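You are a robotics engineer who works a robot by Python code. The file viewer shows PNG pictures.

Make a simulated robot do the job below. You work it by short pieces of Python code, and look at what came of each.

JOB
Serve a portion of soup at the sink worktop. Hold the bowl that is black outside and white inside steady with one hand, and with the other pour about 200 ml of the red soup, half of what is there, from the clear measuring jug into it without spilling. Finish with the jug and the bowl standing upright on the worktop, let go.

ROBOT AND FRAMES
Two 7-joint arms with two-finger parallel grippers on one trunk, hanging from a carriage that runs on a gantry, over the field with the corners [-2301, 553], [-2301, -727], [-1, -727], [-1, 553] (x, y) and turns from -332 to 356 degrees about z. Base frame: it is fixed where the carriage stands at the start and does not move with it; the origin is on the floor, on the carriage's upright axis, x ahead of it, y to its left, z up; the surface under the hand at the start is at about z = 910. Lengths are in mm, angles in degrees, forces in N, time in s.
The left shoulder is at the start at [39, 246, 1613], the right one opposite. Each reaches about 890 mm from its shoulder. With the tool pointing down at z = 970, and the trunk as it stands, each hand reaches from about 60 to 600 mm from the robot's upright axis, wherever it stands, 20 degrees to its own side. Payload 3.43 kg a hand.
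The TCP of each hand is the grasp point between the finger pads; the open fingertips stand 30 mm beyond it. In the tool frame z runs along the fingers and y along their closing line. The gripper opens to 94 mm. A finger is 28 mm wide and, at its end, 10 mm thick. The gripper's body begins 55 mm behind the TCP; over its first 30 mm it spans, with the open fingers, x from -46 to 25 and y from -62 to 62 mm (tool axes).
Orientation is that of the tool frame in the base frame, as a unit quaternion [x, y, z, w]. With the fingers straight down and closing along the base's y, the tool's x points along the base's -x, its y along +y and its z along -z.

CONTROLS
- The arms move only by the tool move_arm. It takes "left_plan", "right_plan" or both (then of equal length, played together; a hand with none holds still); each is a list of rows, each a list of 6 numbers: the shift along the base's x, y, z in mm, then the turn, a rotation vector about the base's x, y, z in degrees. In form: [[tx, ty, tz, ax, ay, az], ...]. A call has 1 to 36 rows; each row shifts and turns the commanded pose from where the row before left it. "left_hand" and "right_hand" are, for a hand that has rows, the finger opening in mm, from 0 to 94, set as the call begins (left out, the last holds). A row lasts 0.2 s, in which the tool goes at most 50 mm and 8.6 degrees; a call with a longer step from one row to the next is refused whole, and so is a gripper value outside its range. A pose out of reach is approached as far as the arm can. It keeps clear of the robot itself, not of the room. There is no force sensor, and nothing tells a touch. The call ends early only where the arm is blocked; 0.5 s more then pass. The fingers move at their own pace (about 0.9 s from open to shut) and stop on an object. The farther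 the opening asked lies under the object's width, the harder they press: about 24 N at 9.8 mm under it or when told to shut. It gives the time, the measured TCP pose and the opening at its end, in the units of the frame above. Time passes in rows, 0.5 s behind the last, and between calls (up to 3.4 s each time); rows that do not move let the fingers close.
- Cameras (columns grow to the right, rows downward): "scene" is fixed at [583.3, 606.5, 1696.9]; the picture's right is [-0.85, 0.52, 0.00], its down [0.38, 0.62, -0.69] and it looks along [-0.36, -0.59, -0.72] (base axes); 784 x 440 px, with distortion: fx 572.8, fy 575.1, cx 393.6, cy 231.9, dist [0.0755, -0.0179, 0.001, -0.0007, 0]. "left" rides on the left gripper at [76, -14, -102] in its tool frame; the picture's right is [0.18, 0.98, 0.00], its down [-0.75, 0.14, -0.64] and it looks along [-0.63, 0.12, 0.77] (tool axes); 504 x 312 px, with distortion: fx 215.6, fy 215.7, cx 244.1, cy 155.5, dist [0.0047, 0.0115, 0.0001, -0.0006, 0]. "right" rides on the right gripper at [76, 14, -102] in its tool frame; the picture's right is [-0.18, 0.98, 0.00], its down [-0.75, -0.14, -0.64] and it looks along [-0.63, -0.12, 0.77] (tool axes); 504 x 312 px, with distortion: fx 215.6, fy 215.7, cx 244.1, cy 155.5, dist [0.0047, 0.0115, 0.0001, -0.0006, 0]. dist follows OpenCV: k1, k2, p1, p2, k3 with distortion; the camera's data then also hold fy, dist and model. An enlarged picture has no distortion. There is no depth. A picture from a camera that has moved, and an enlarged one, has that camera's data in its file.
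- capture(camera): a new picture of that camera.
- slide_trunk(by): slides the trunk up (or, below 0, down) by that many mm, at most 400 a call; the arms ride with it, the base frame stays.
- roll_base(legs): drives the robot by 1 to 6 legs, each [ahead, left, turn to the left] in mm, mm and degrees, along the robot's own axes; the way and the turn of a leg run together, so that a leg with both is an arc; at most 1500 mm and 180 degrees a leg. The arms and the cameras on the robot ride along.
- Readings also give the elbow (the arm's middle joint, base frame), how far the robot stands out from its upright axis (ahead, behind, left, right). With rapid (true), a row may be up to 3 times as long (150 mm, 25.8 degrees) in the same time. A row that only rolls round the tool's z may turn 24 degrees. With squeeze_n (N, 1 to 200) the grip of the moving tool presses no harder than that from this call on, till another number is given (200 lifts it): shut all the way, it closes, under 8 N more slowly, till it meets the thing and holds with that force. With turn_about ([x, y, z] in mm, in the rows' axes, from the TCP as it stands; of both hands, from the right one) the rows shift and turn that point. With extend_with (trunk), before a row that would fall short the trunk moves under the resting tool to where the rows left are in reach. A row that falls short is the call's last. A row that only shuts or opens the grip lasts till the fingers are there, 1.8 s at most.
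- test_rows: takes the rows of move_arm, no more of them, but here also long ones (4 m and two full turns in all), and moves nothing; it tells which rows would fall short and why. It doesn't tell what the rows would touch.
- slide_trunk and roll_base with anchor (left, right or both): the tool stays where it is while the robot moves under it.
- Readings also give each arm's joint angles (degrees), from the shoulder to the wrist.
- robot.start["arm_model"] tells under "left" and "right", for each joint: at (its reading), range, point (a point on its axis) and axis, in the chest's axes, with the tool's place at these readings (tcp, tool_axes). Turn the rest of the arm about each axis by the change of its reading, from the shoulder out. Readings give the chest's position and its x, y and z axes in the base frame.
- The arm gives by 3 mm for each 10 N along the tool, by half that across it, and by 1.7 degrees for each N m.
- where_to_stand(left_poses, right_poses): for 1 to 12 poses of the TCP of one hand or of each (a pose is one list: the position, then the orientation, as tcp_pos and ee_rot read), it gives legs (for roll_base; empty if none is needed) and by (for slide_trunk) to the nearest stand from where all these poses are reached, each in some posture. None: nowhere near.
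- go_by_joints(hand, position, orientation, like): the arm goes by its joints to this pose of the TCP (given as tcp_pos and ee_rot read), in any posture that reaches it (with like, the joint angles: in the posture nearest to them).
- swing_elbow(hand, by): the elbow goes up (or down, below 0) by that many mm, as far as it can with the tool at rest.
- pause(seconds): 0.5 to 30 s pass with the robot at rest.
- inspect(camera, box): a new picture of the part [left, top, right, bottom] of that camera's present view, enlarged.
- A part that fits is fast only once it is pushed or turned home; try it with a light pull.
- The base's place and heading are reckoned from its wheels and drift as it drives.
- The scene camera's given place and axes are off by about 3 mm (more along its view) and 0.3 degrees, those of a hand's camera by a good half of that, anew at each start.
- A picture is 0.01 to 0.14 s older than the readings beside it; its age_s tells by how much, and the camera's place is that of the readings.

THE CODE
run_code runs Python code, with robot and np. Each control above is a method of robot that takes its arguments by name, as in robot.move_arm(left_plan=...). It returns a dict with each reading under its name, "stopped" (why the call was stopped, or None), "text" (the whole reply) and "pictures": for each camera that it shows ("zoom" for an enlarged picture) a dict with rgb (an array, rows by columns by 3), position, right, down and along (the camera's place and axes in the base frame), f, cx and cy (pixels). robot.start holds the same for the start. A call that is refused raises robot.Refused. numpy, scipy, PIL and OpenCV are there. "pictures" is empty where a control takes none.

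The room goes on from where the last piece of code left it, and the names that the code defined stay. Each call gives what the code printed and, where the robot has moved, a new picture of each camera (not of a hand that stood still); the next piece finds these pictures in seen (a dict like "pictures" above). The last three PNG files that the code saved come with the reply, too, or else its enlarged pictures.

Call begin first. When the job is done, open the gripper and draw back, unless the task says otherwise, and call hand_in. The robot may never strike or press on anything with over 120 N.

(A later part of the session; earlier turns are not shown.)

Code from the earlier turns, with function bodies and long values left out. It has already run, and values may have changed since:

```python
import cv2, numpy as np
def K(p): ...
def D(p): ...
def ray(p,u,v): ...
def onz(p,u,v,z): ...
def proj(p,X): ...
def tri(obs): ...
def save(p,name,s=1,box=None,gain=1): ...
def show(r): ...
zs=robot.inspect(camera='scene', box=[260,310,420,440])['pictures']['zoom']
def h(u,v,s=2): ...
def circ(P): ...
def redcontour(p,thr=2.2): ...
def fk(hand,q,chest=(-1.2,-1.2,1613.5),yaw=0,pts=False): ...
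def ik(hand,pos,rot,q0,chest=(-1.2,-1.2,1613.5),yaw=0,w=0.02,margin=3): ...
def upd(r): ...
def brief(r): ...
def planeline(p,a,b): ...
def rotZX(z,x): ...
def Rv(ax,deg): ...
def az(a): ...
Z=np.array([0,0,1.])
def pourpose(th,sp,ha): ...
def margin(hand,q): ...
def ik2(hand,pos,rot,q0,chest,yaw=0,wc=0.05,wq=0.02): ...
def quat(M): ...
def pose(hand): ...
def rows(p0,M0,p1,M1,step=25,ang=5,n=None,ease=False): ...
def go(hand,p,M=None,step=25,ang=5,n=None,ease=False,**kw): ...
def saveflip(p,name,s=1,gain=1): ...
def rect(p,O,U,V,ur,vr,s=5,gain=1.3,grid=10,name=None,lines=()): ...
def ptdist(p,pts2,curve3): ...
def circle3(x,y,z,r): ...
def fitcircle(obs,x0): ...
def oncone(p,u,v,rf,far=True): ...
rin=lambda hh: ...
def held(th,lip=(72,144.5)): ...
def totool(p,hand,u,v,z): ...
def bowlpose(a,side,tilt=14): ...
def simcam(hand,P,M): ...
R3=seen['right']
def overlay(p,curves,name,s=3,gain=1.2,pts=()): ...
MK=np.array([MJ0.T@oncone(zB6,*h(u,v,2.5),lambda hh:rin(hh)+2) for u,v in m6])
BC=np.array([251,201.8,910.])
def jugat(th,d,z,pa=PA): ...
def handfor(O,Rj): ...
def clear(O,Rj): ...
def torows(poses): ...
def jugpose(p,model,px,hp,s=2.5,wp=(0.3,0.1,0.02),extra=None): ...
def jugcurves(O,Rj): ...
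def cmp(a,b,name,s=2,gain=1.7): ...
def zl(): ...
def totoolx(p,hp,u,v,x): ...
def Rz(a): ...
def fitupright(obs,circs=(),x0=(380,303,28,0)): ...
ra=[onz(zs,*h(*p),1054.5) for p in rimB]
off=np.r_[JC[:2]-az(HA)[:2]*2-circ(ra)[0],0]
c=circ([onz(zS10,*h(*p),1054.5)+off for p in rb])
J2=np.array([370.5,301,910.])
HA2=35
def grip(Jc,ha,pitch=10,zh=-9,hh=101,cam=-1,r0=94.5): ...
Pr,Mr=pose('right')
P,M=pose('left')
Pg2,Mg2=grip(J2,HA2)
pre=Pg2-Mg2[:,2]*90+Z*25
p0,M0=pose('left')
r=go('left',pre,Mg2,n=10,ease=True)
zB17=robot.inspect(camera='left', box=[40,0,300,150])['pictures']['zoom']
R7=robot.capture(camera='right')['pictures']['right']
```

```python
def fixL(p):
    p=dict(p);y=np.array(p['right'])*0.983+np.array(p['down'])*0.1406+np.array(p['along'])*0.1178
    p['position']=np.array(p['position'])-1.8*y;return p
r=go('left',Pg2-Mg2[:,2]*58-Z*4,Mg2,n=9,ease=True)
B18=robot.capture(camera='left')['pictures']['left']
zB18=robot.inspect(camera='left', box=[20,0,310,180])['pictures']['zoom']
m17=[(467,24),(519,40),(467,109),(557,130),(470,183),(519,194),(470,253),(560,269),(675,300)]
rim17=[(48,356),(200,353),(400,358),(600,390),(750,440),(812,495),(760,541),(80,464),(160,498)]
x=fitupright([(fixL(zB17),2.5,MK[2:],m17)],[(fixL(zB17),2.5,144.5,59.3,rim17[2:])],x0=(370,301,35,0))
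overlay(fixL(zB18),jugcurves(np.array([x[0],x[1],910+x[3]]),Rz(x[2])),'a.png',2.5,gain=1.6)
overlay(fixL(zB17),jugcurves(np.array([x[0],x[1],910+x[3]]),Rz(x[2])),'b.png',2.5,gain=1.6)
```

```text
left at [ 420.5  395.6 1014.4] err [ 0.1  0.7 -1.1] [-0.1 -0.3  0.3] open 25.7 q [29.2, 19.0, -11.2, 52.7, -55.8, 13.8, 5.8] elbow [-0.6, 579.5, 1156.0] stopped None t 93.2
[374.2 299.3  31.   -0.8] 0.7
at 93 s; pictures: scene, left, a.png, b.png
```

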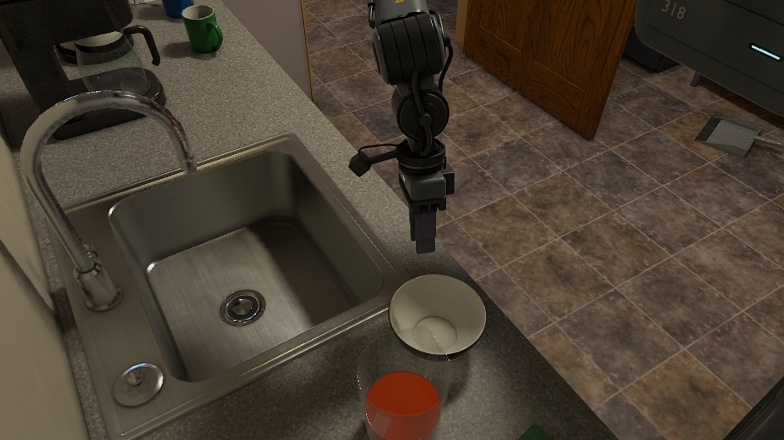

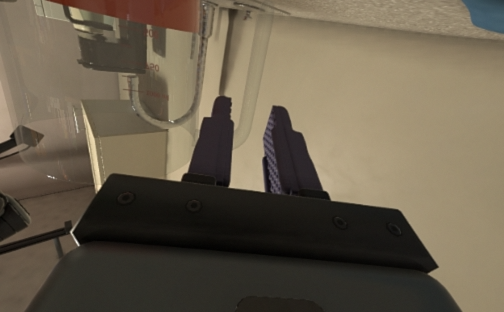

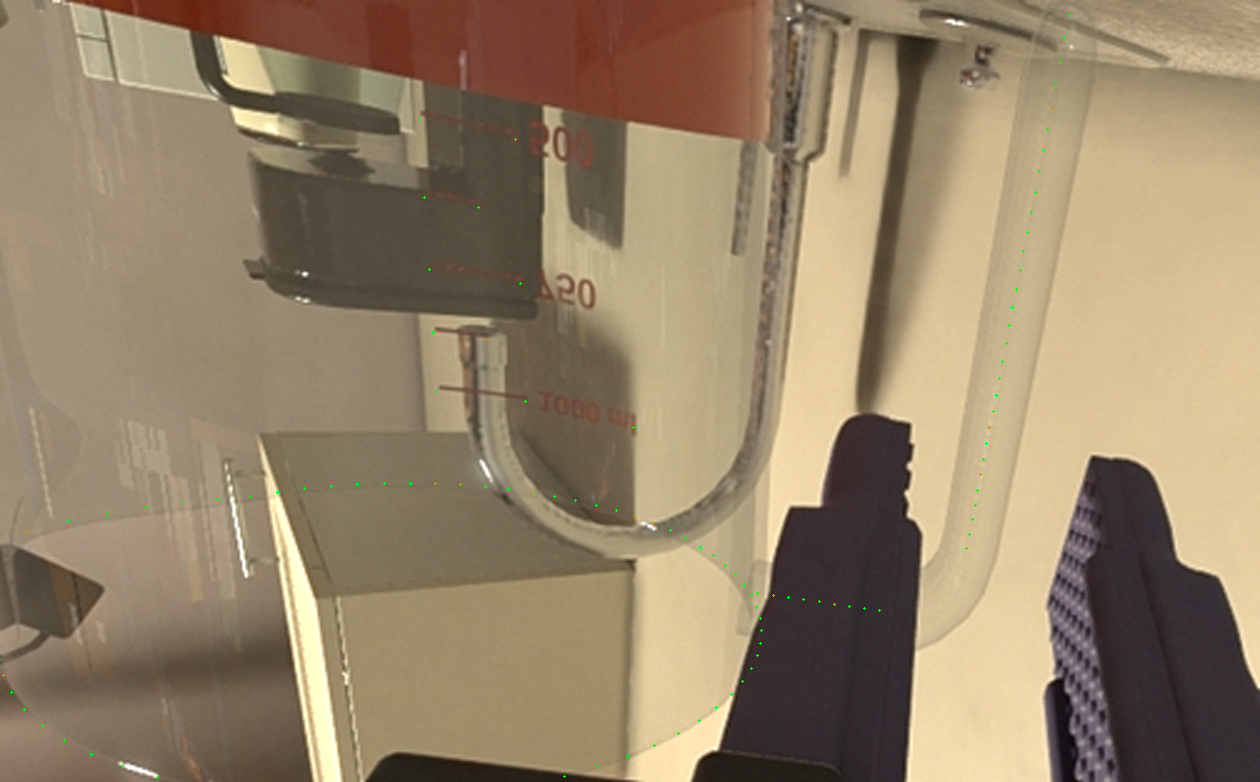

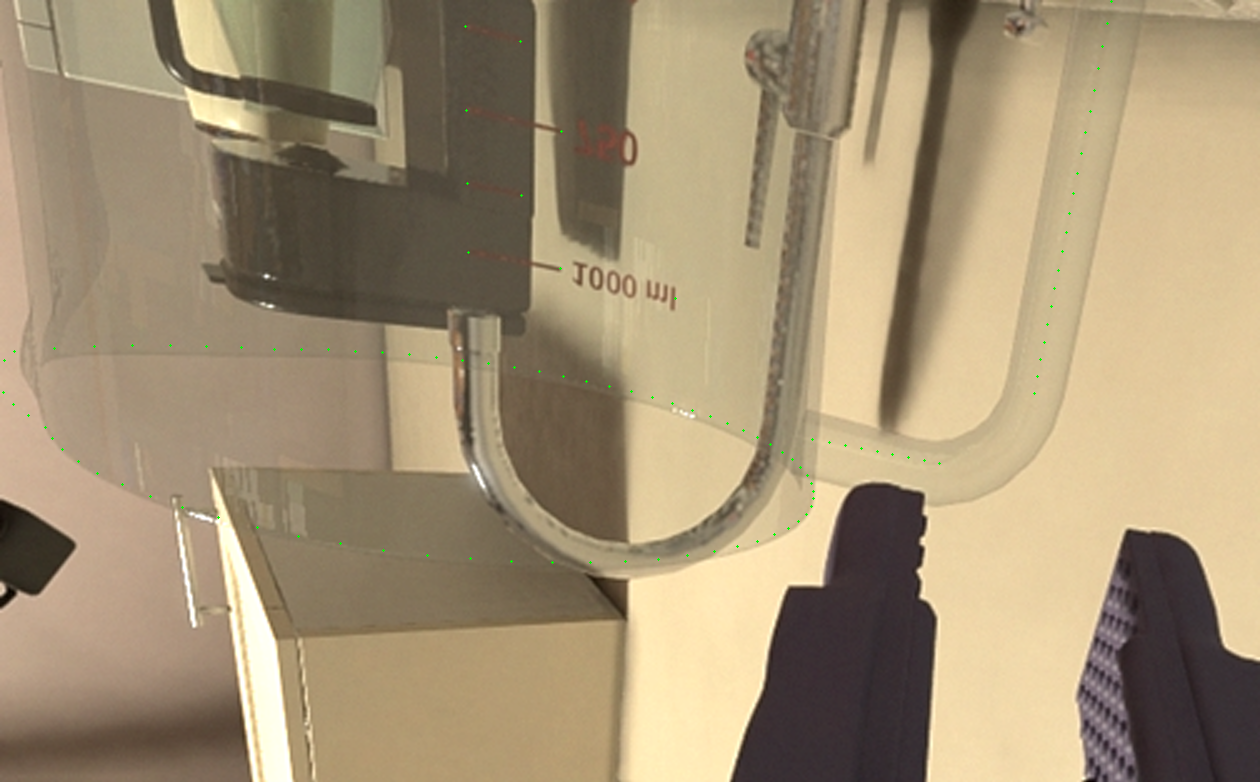

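```python
rim18=[(400,483),(500,489),(620,509),(700,549),(745,590),(730,700),(640,756),(20,700),(80,750),(150,772)]
print('rim',fitcircle([(fixL(zB17),2.5,rim17[2:]),(fixL(zB18),2.5,rim18)],[374,299,1054,59]))
print('rim17',fitupright([],[(fixL(zB17),2.5,144.5,59.5,rim17[2:])]),'rim18',fitupright([],[(fixL(zB18),2.5,144.5,59.5,rim18)]))
c0=circ(ra)[0]
for nm,uv,zz in (('spout',(585,135),1054.5),('j1',(1028,615),1046),('j2',(935,690),1046)):
    X=onz(zs,*h(*uv),zz);d=X[:2]-c0;print('first',nm,np.degrees(np.arctan2(d[1],d[0])).round(1),np.hypot(*d).round(1))
zS11=robot.inspect(camera='scene', box=[330,320,480,440])['pictures']['zoom']
top=lambda O,a:[O+np.array([[-x,y,137.5] for x in range(58,85,2) for y in (-10,10)])@Rz(a).T]
Oc=np.r_[c[0],910]-off
overlay(zS11,jugcurves(Oc,Rz(35))[:1]+top(Oc,35)+[jugcurves(Oc,Rz(35))[3]],'a.png',2,gain=2.2)
soup7=[(0,72),(60,133),(130,185),(205,210),(252,192),(267,145),(255,75),(215,5)]
print('soup from right cam',circ([onz(R7,*h(*p,3),965.1) for p in soup7]))
```

```text
rim (array([ 374.6,  298.7, 1054. ,   59.6]), np.float64(0.97))
[3.749e+02 2.975e+02 2.990e+01 1.000e-01] 0.42
[374.6 299.8  28.   -1.1] 0.58
rim17 [3.74885959e+02 2.97452428e+02 2.99420121e+01 5.73826332e-02] rim18 [374.55902315 299.75762025  28.          -1.08782415]
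first spout -86.6 73.0
first j1 110.0 57.7
first j2 88.7 58.0
soup from right cam (array([378.3, 298.2]), np.float64(53.1), np.float64(0.56))
at 93 s; pictures: a.png
```

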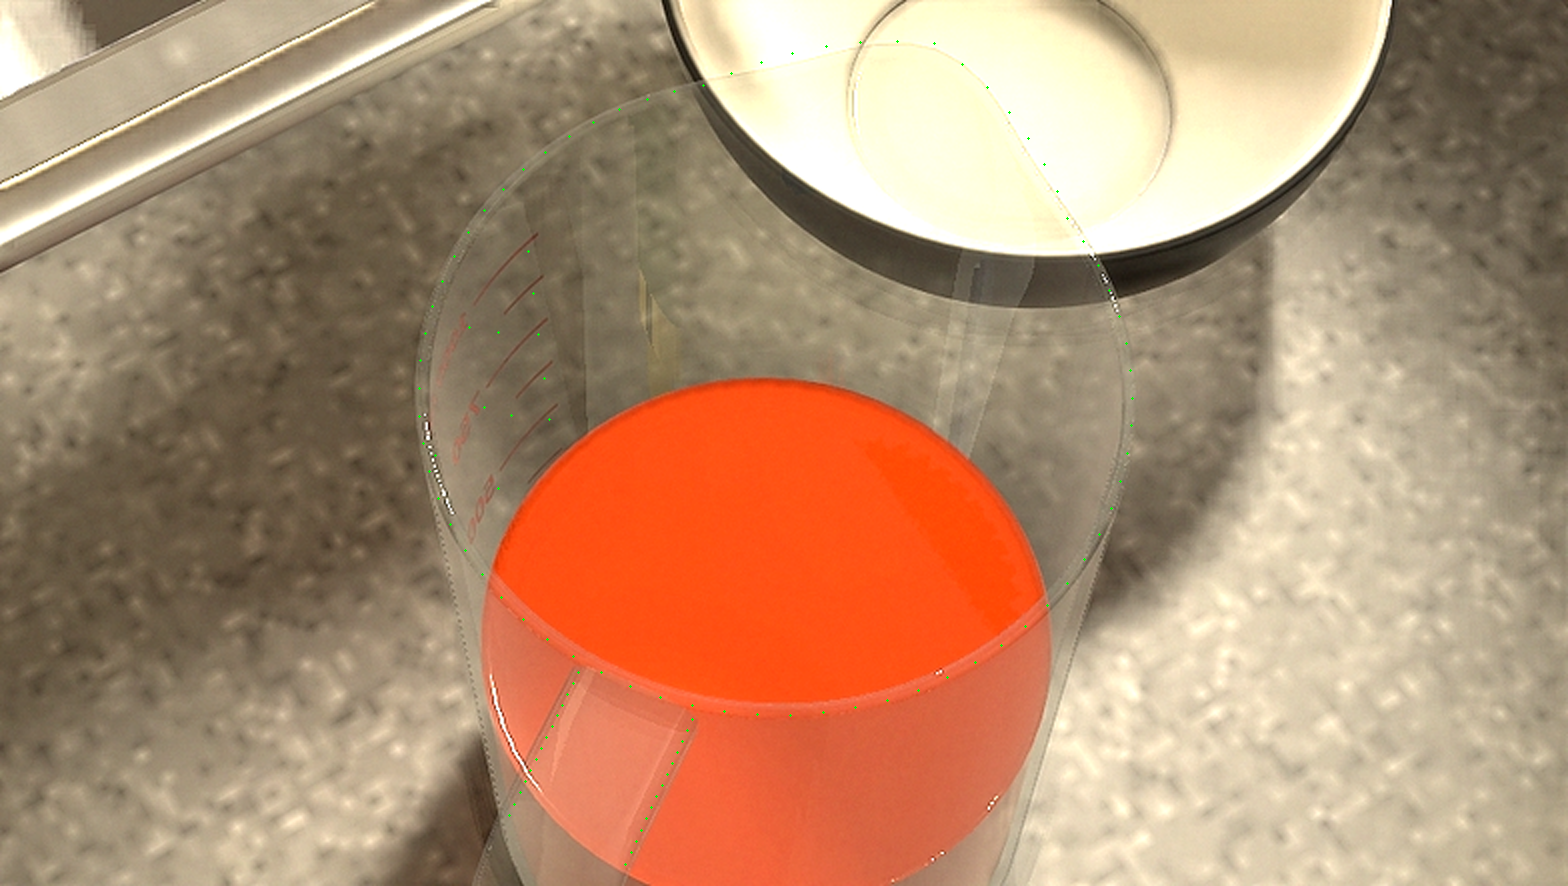

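```python
J2=np.array([374.6,298.7,910.]);HA2=35;MJ2=Rz(HA2)
c18=fixL(zB18)
for uv in ((1044,200),(1007,380),(975,545)):
    d=ray(c18,*h(*uv,2.5));o=c18['position']-J2;n=MJ2[:,1];print((MJ2.T@(o-d*(o@n)/(d@n))).round(1))
Pg2,Mg2=grip(J2,HA2,r0=96.4);print(Pg2)
r=go('left',Pg2-Mg2[:,2]*15,Mg2,n=9,ease=True)
zB19=robot.inspect(camera='left', box=[60,0,350,200])['pictures']['zoom']
zS12=robot.inspect(camera='scene', box=[330,320,480,440])['pictures']['zoom'];cmp(zS11,zS12,'b.png',1.8,2)
overlay(fixL(zB19),jugcurves(J2,MJ2)[:3],'a.png',2.5,gain=1.6)
```

```text
[-95.7   0.   53.9]
[-96.3   0.   82.1]
[-97.3  -0.  113. ]
[ 458.61204109  346.70580995 1009.43785427]
left at [ 450.6  357.6 1012. ] err [ 0.4 -1.3 -0. ] [ 0.3  0.2 -0.1] open 25.7 q [37.2, 15.0, -16.5, 41.1, -53.5, 15.6, 3.4] elbow [35.2, 555.8, 1175.8] stopped None t 95.4
at 95 s; pictures: scene, left, b.png, a.png
```

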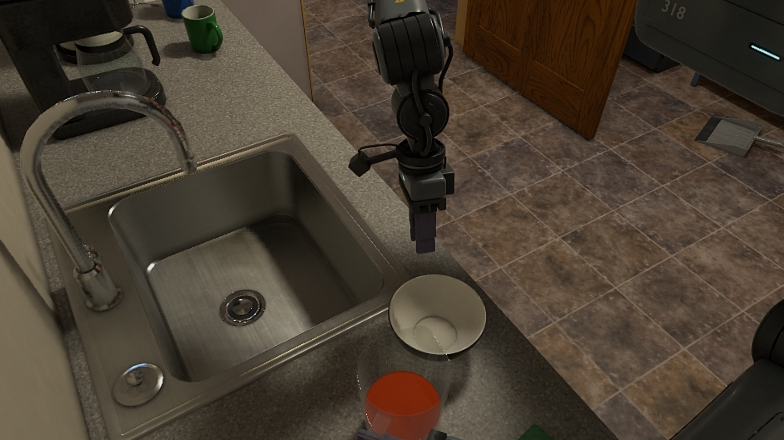

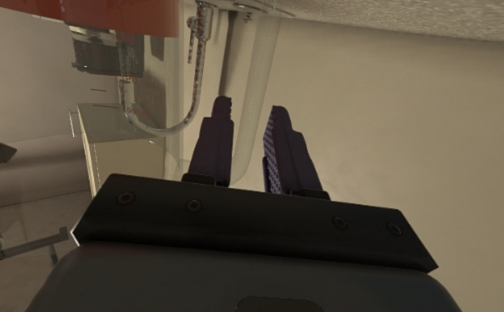

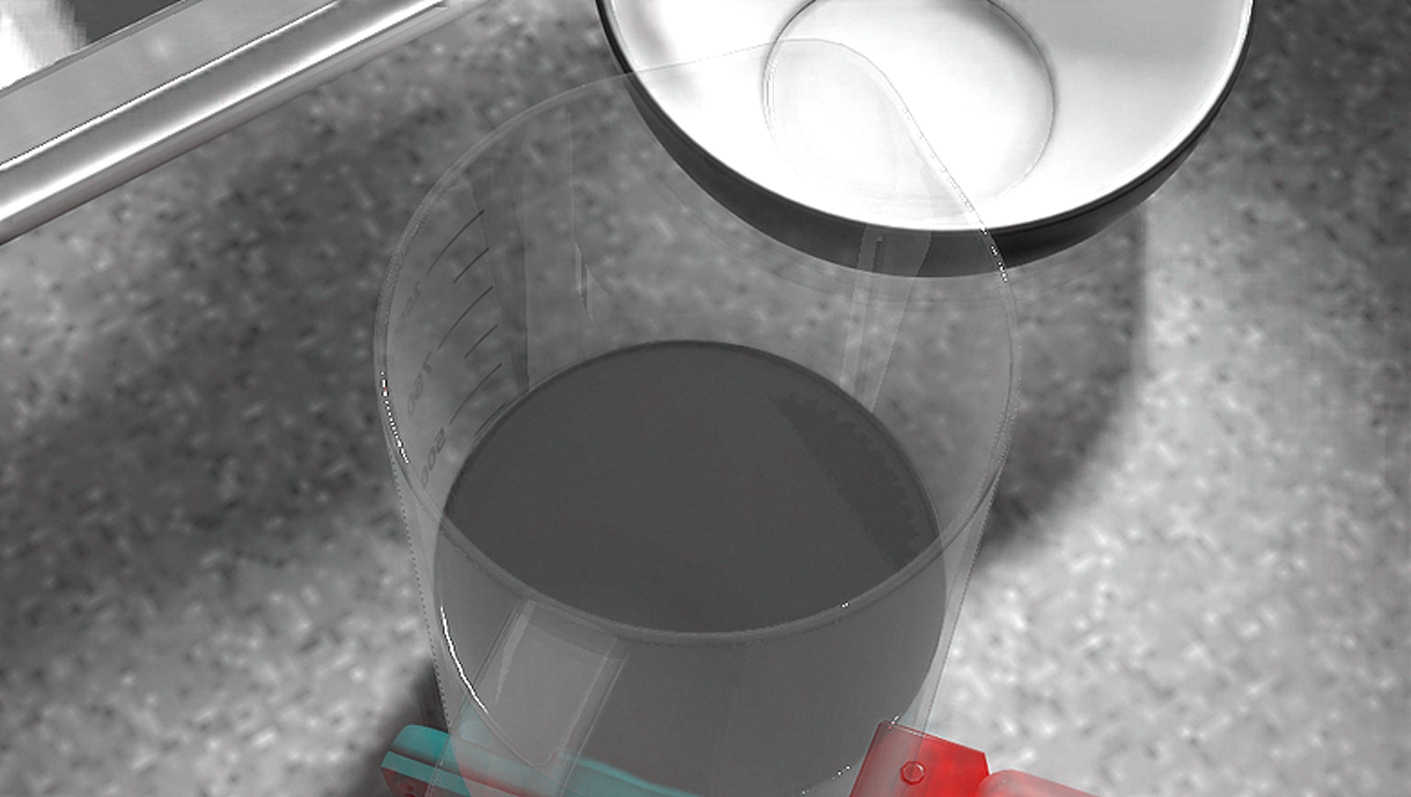

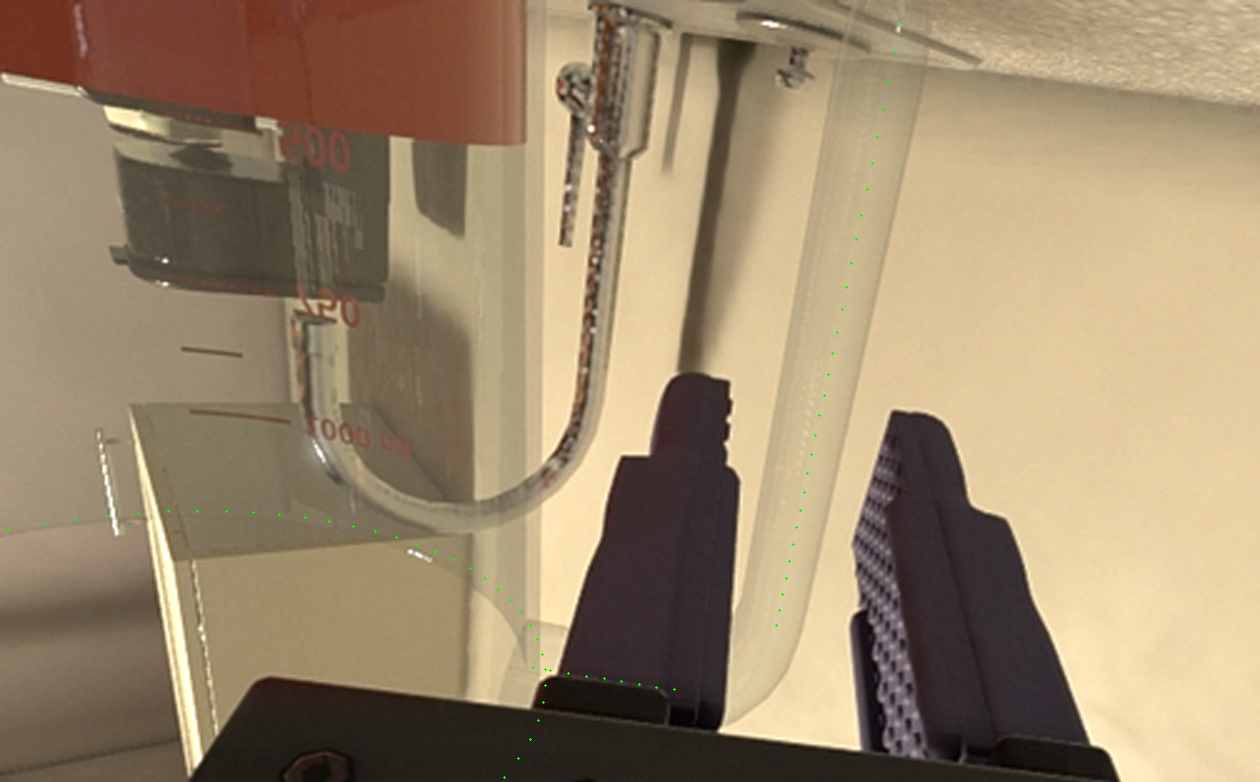

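```python
Pg2,Mg2=grip(J2,HA2,r0=95.6)
r=go('left',Pg2,Mg2,n=8,ease=True)
zB20=robot.inspect(camera='left', box=[60,0,350,200])['pictures']['zoom']
zS13=robot.inspect(camera='scene', box=[330,320,480,440])['pictures']['zoom'];cmp(zS11,zS13,'b.png',1.8,2)
overlay(fixL(zB20),jugcurves(J2,MJ2)[:3],'a.png',2.5,gain=1.6)
P,M=pose('left');X=P+M@[-23,-50,-55];print('corner',X,np.hypot(*(X-J2)[:2]),rin(X[2]-910)+2.2)
```

```text
left at [ 456.7  346.1 1009.8] err [-1.3 -0.1  0.4] [-0.3  0.  -0.4] open 25.7 q [39.9, 13.4, -18.5, 36.0, -52.6, 18.0, 2.2] elbow [49.1, 542.8, 1185.6] stopped None t 97.2
corner [ 387.86255823  359.75696363 1043.39901717] 62.48078311034876 58.90953218490267
at 97 s; pictures: scene, left, b.png, a.png
```

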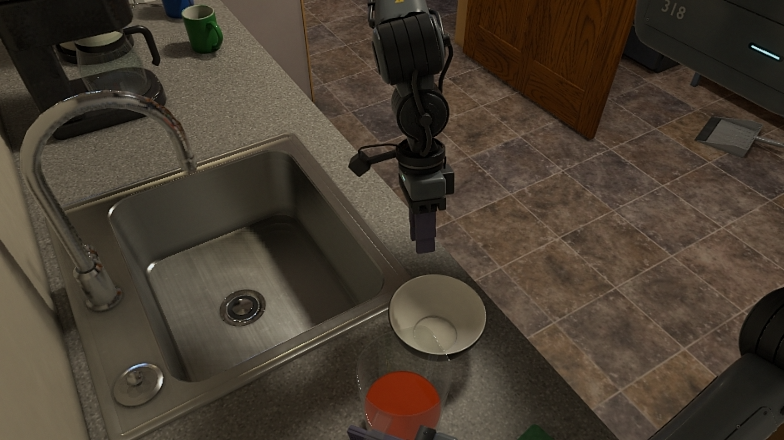

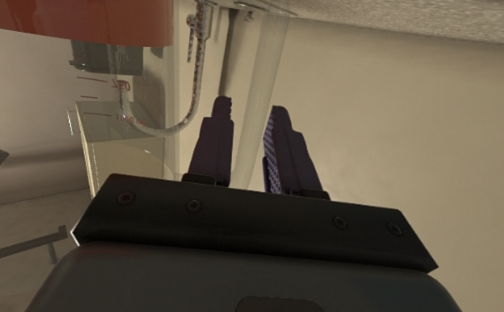

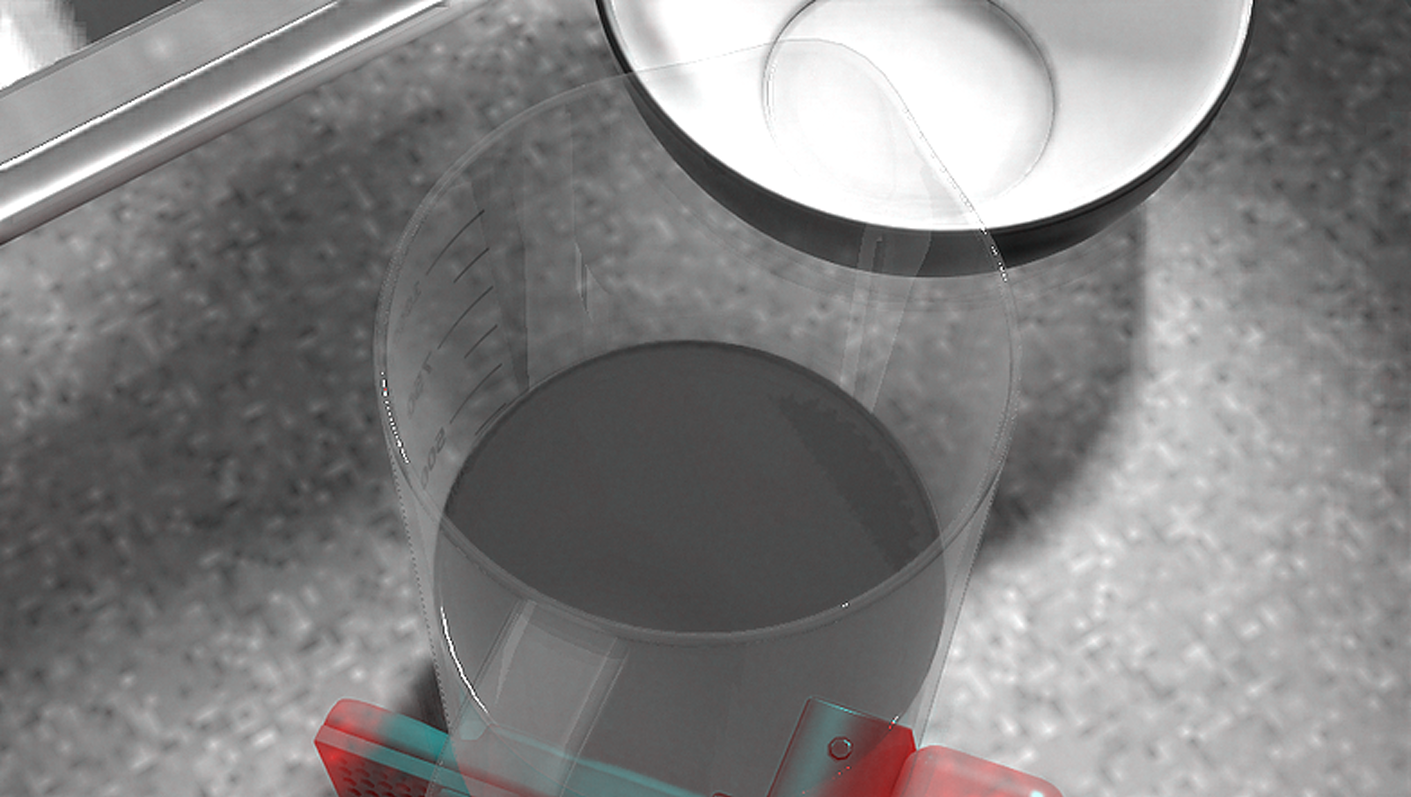

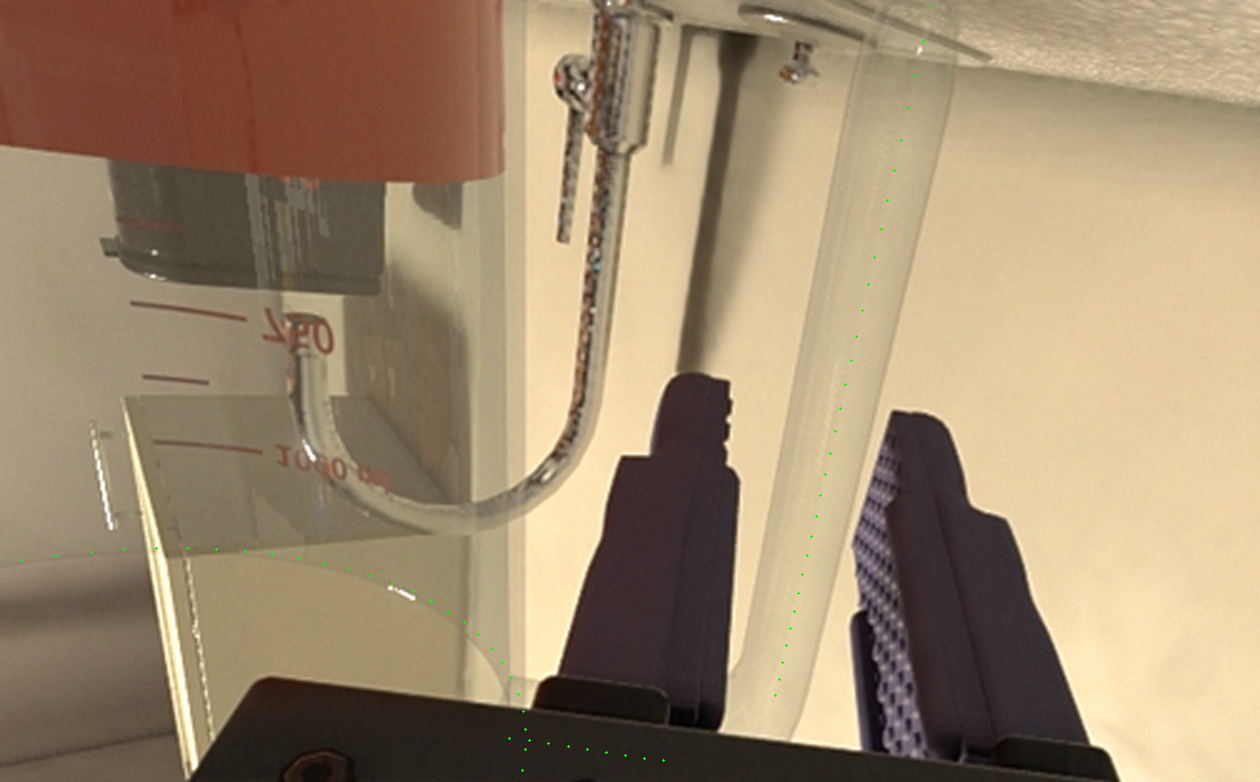

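```python
r=upd(robot.move_arm(left_plan=[[0]*6]*6,left_hand=0,squeeze_n=200));print(r['left_opening'],r['left_tcp_pos'],r['left_ee_rot'])
def zl(): return robot.inspect(camera='left', box=[60,0,350,200])['pictures']['zoom']
zB21=zl();save(zB21,'a.png',2.5,gain=1.6)
zS14=robot.inspect(camera='scene', box=[330,320,480,440])['pictures']['zoom'];cmp(zS13,zS14,'b.png',1.5,2)
G1=pose('left')
def fixR(p):
    p=dict(p);y=np.array(p['right'])*0.983-np.array(p['down'])*0.1406-np.array(p['along'])*0.1178
    p['position']=np.array(p['position'])+1.6*y;return p
zR8=robot.inspect(camera='right', box=[70,0,290,155])['pictures']['zoom']
overlay(fixR(zR8),[circle3(BC[0],BC[1],977.6,74.6)],'c.png',2.5,gain=1.0)
```

```text
14.7 [458.1, 345.9, 1011.0] [0.344, 0.682, -0.311, 0.565]
at 99 s; pictures: scene, left, a.png, b.png, c.png
```

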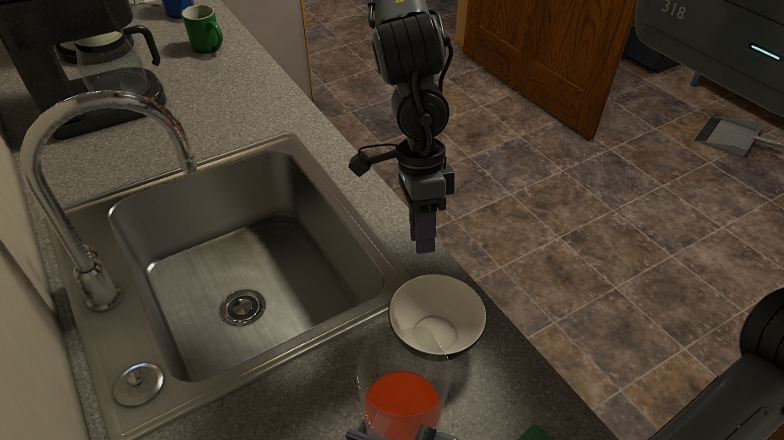

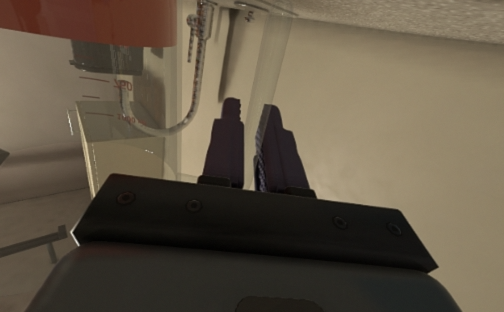

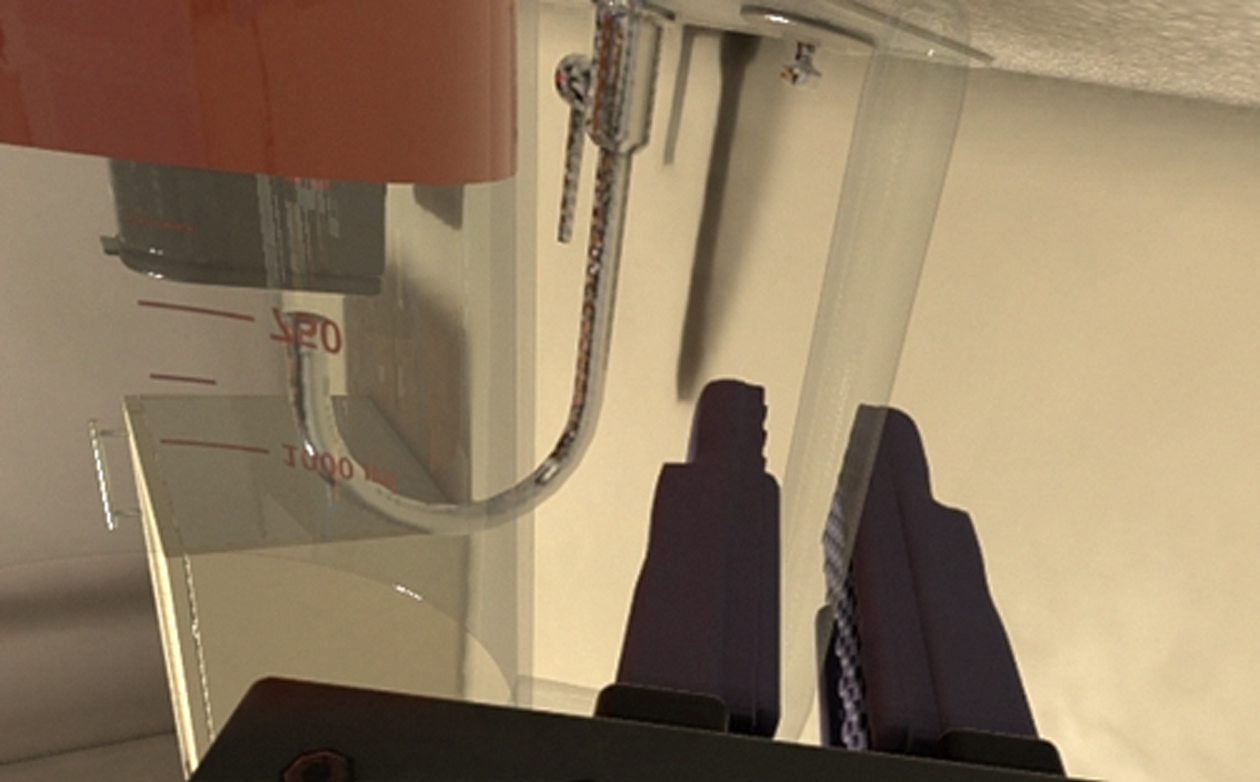

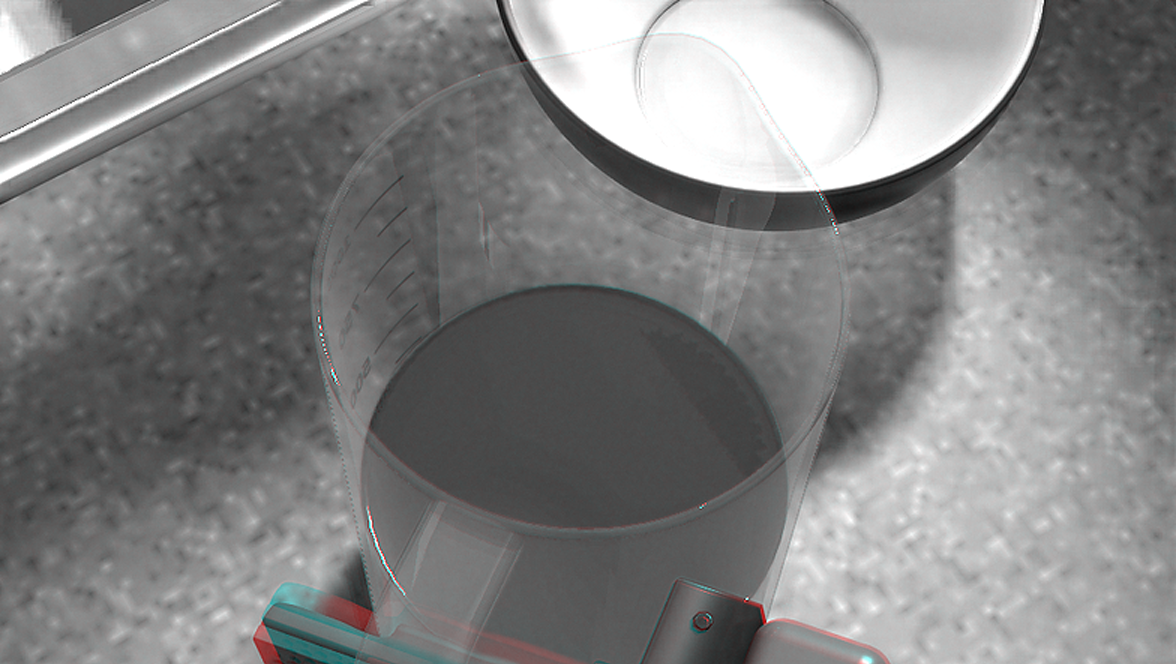

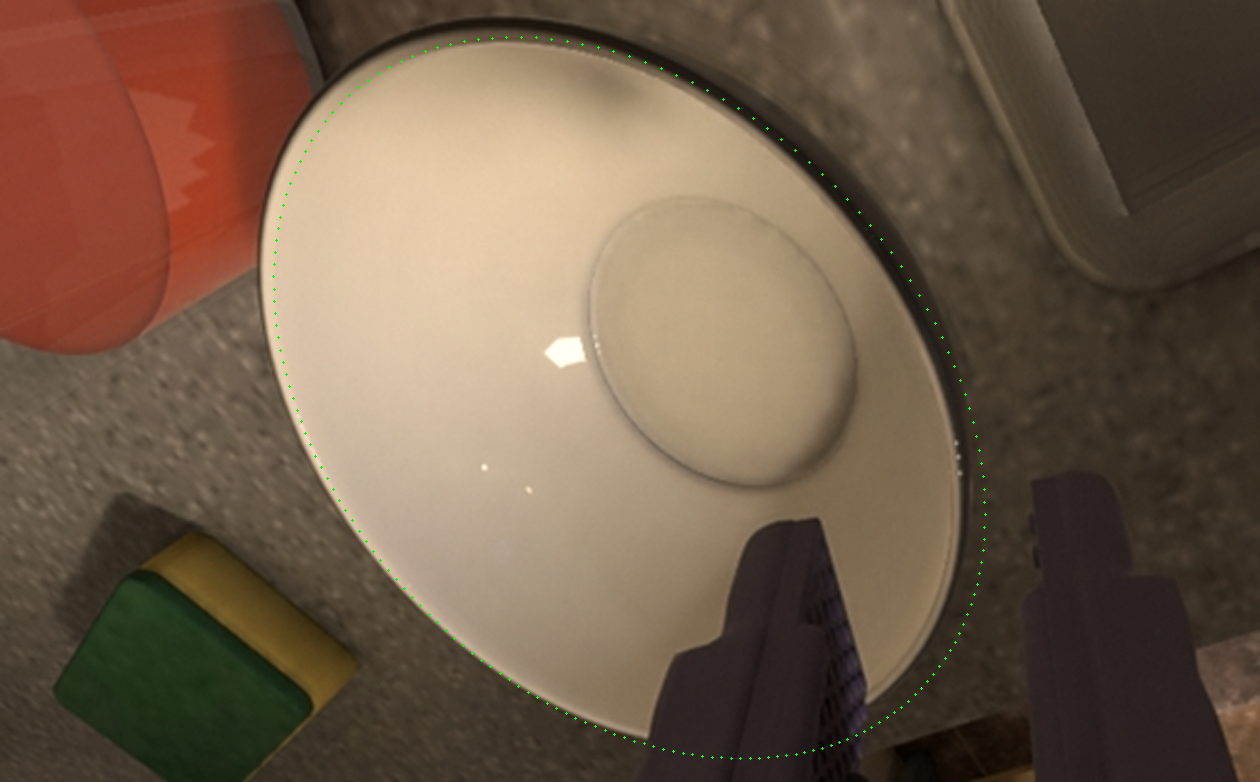

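```python
pts=[(258,260),(275,160),(320,95),(400,52),(520,35),(700,85),(850,210),(940,360),(968,500),(940,630),(880,700),(620,735),(480,665),(350,530),(285,400)]
cb=circ([onz(fixR(zR8),*h(*p,2.5),977.6) for p in pts]);print(cb)
BC=np.array([cb[0][0],cb[0][1],910.])
Pb,Mb=bowlpose(250,1);Pb=Pb-az(250)*0.8;print(Pb)
r=go('right',Pb-Mb[:,2]*40,Mb,n=6,ease=True)
r=go('right',Pb,Mb,n=8,ease=True)
zR9=robot.inspect(camera='right', box=[180,50,320,190])['pictures']['zoom'];save(zR9,'a.png',2,gain=1.8)
zS15=robot.inspect(camera='scene', box=[370,245,500,365])['pictures']['zoom']
print(r['left_tcp_pos'],r['chest position'])
```

```text
(array([253.6, 203.8]), np.float64(74.4), np.float64(0.62))
[228.39311544 134.54465385 987.        ]
right at [ 224.4  126.  1023.7] err [-0.7  0.5 -2.1] [0.1 0.1 0. ] open 26.4 q [76.9, 36.0, -97.9, 103.8, -62.9, -12.5, -6.4] elbow [96.5, -191.4, 1350.8] stopped None t 100.4
right at [229.4 134.  989.2] err [ 1.  -0.5  2.2] [ 0.1 -0.   0. ] open 26.4 q [73.5, 33.2, -99.3, 98.6, -59.3, -14.1, -9.8] elbow [97.9, -177.7, 1327.0] stopped None t 102.2
[458.1, 345.8, 1011.0] [-228.0, 229.5, 1419.1]
at 102 s; pictures: scene, right, a.png
```

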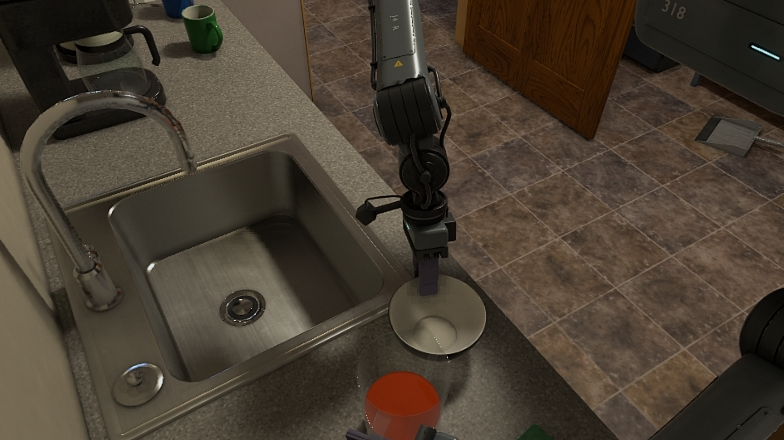

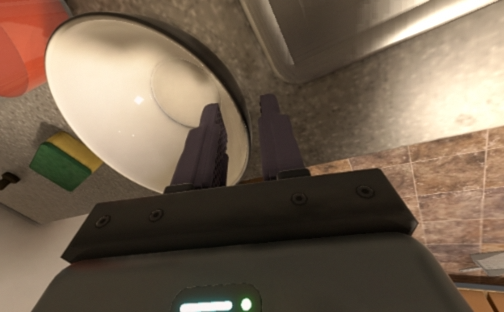

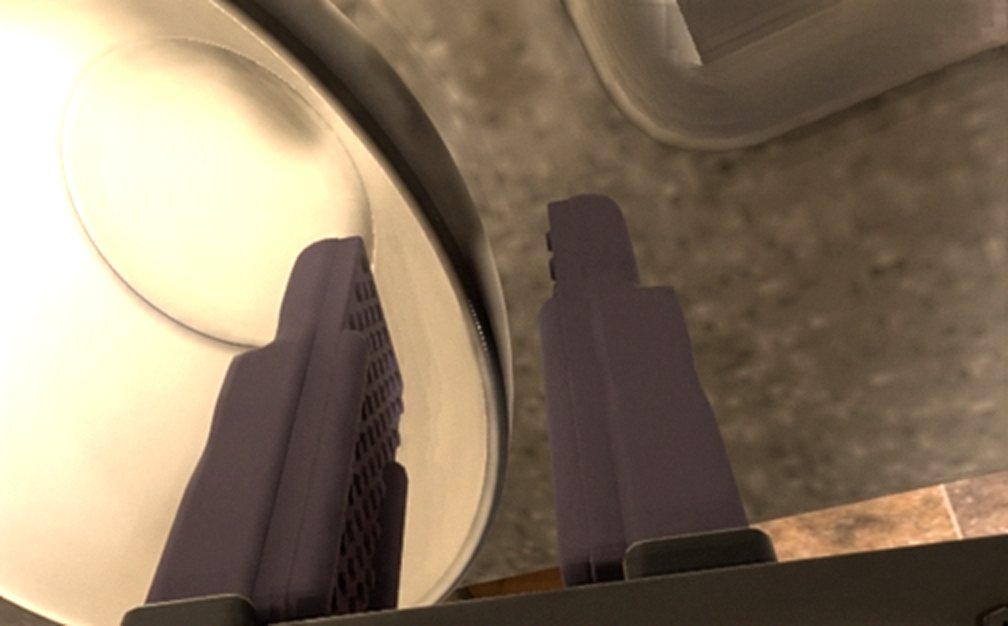

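```python
d=az(250)*3.6-Z*1.0
r=upd(robot.move_arm(right_plan=[np.r_[d/2,0,0,0].tolist()]*2));print(r['right_tcp_pos'])
r=upd(robot.move_arm(right_plan=[[0]*6]*6,right_hand=0,squeeze_n=16));print(r['right_opening'],r['right_tcp_pos'],r['left_opening'])
zS16=robot.inspect(camera='scene', box=[370,245,500,365])['pictures']['zoom'];cmp(zS15,zS16,'b.png',1.3,1.6)
zR10=robot.inspect(camera='right', box=[20,0,290,200])['pictures']['zoom']
overlay(fixR(zR10),[circle3(BC[0],BC[1],977.6,74.6)],'c.png',2.5,gain=1.0)
```

```text
[226.4, 131.0, 985.9]
11.6 [226.2, 130.7, 986.0] 14.7
at 106 s; pictures: scene, right, b.png, c.png
```

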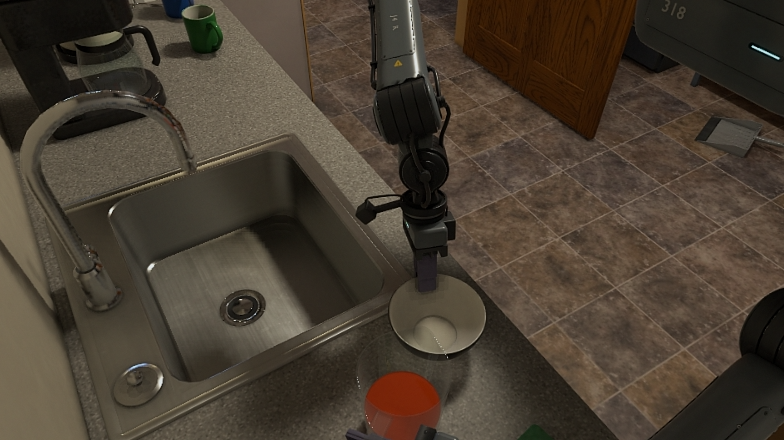

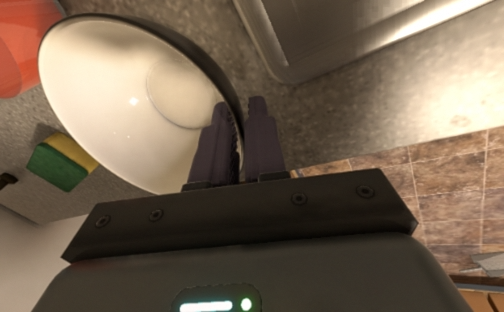

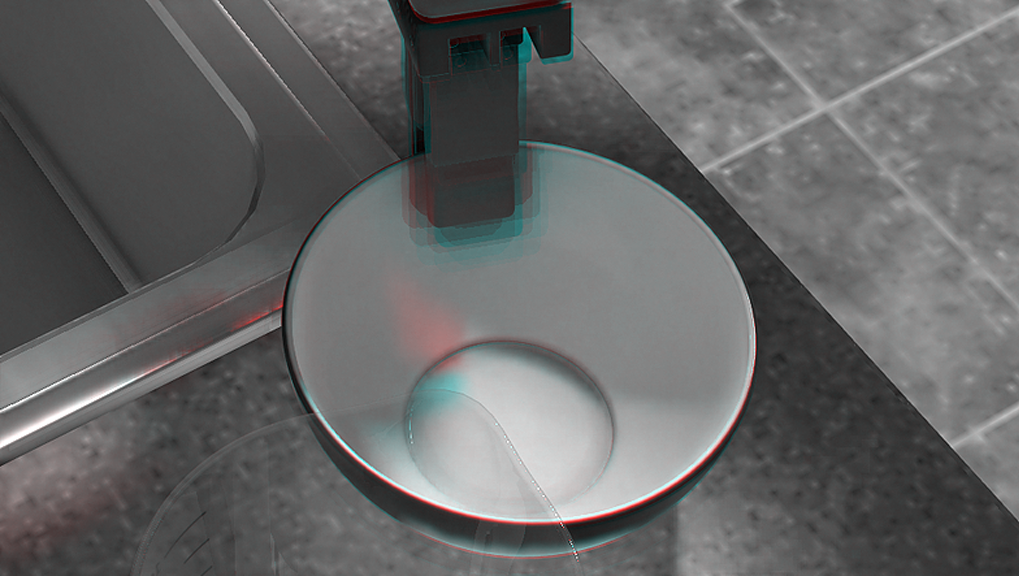

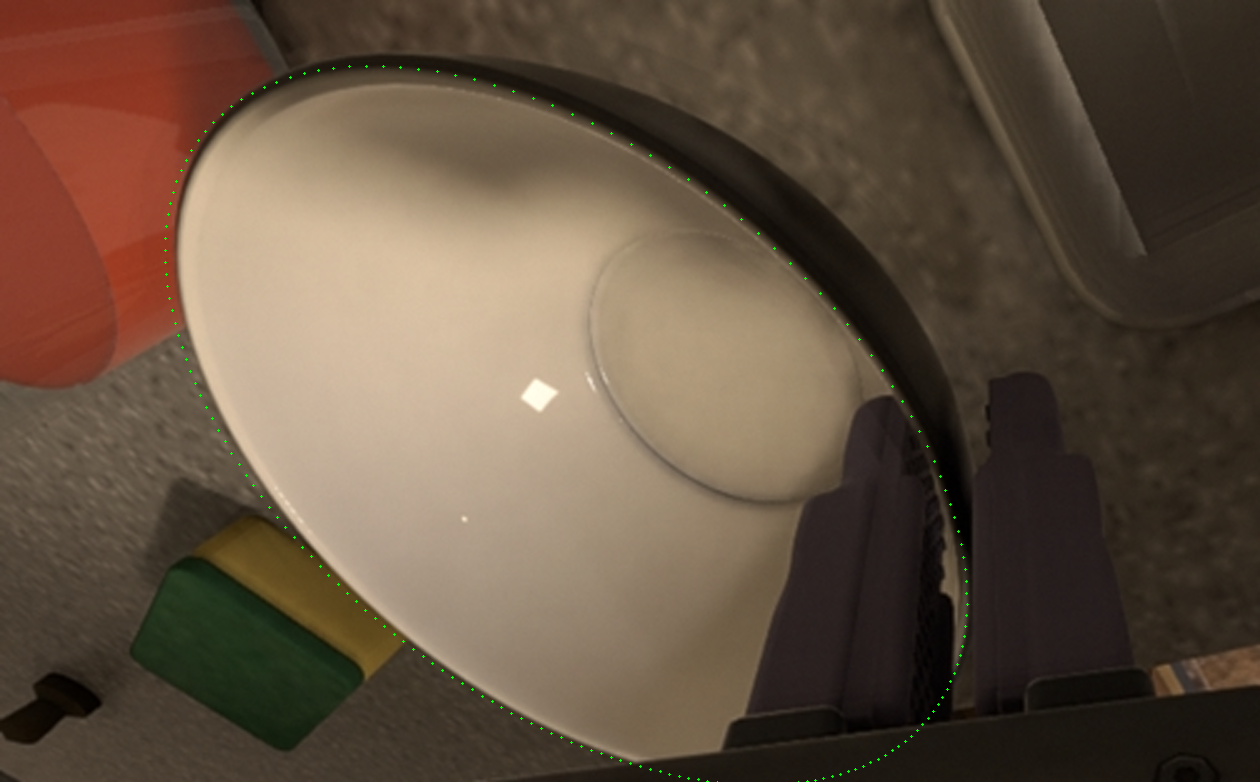

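```python
BC=np.array([253,202.8,910.])
zB21=zl();G1=pose('left')
r=go('left',G1[0]+Z*18,G1[1],n=12,ease=True,squeeze_n=200)
zB22=zl();cmp(zB21,zB22,'a.png',2.2,1.5)
if abs(r['left_opening']-14.7)<1.5:
    wig=[[0,0,v,0,0,0] for v in (3,6,3,0,-3,-6,-3,0)]*2
    r=upd(robot.move_arm(left_plan=wig));print(r['left_opening'],r['left_tcp_pos'],r['right_opening'])
    zB23=zl();cmp(zB22,zB23,'b.png',2.2,1.5)
```

```text
left at [ 456.1  347.7 1027.2] err [-2.   1.8 -1.8] [ 0.3 -0.2 -0. ] open 14.7 q [37.4, 14.2, -15.8, 43.2, -53.0, 13.8, 4.9] elbow [38.7, 550.1, 1174.2] stopped None t 108.4
14.7 [457.9, 345.6, 1028.3] 11.6
at 112 s; pictures: scene, left, a.png, b.png
```

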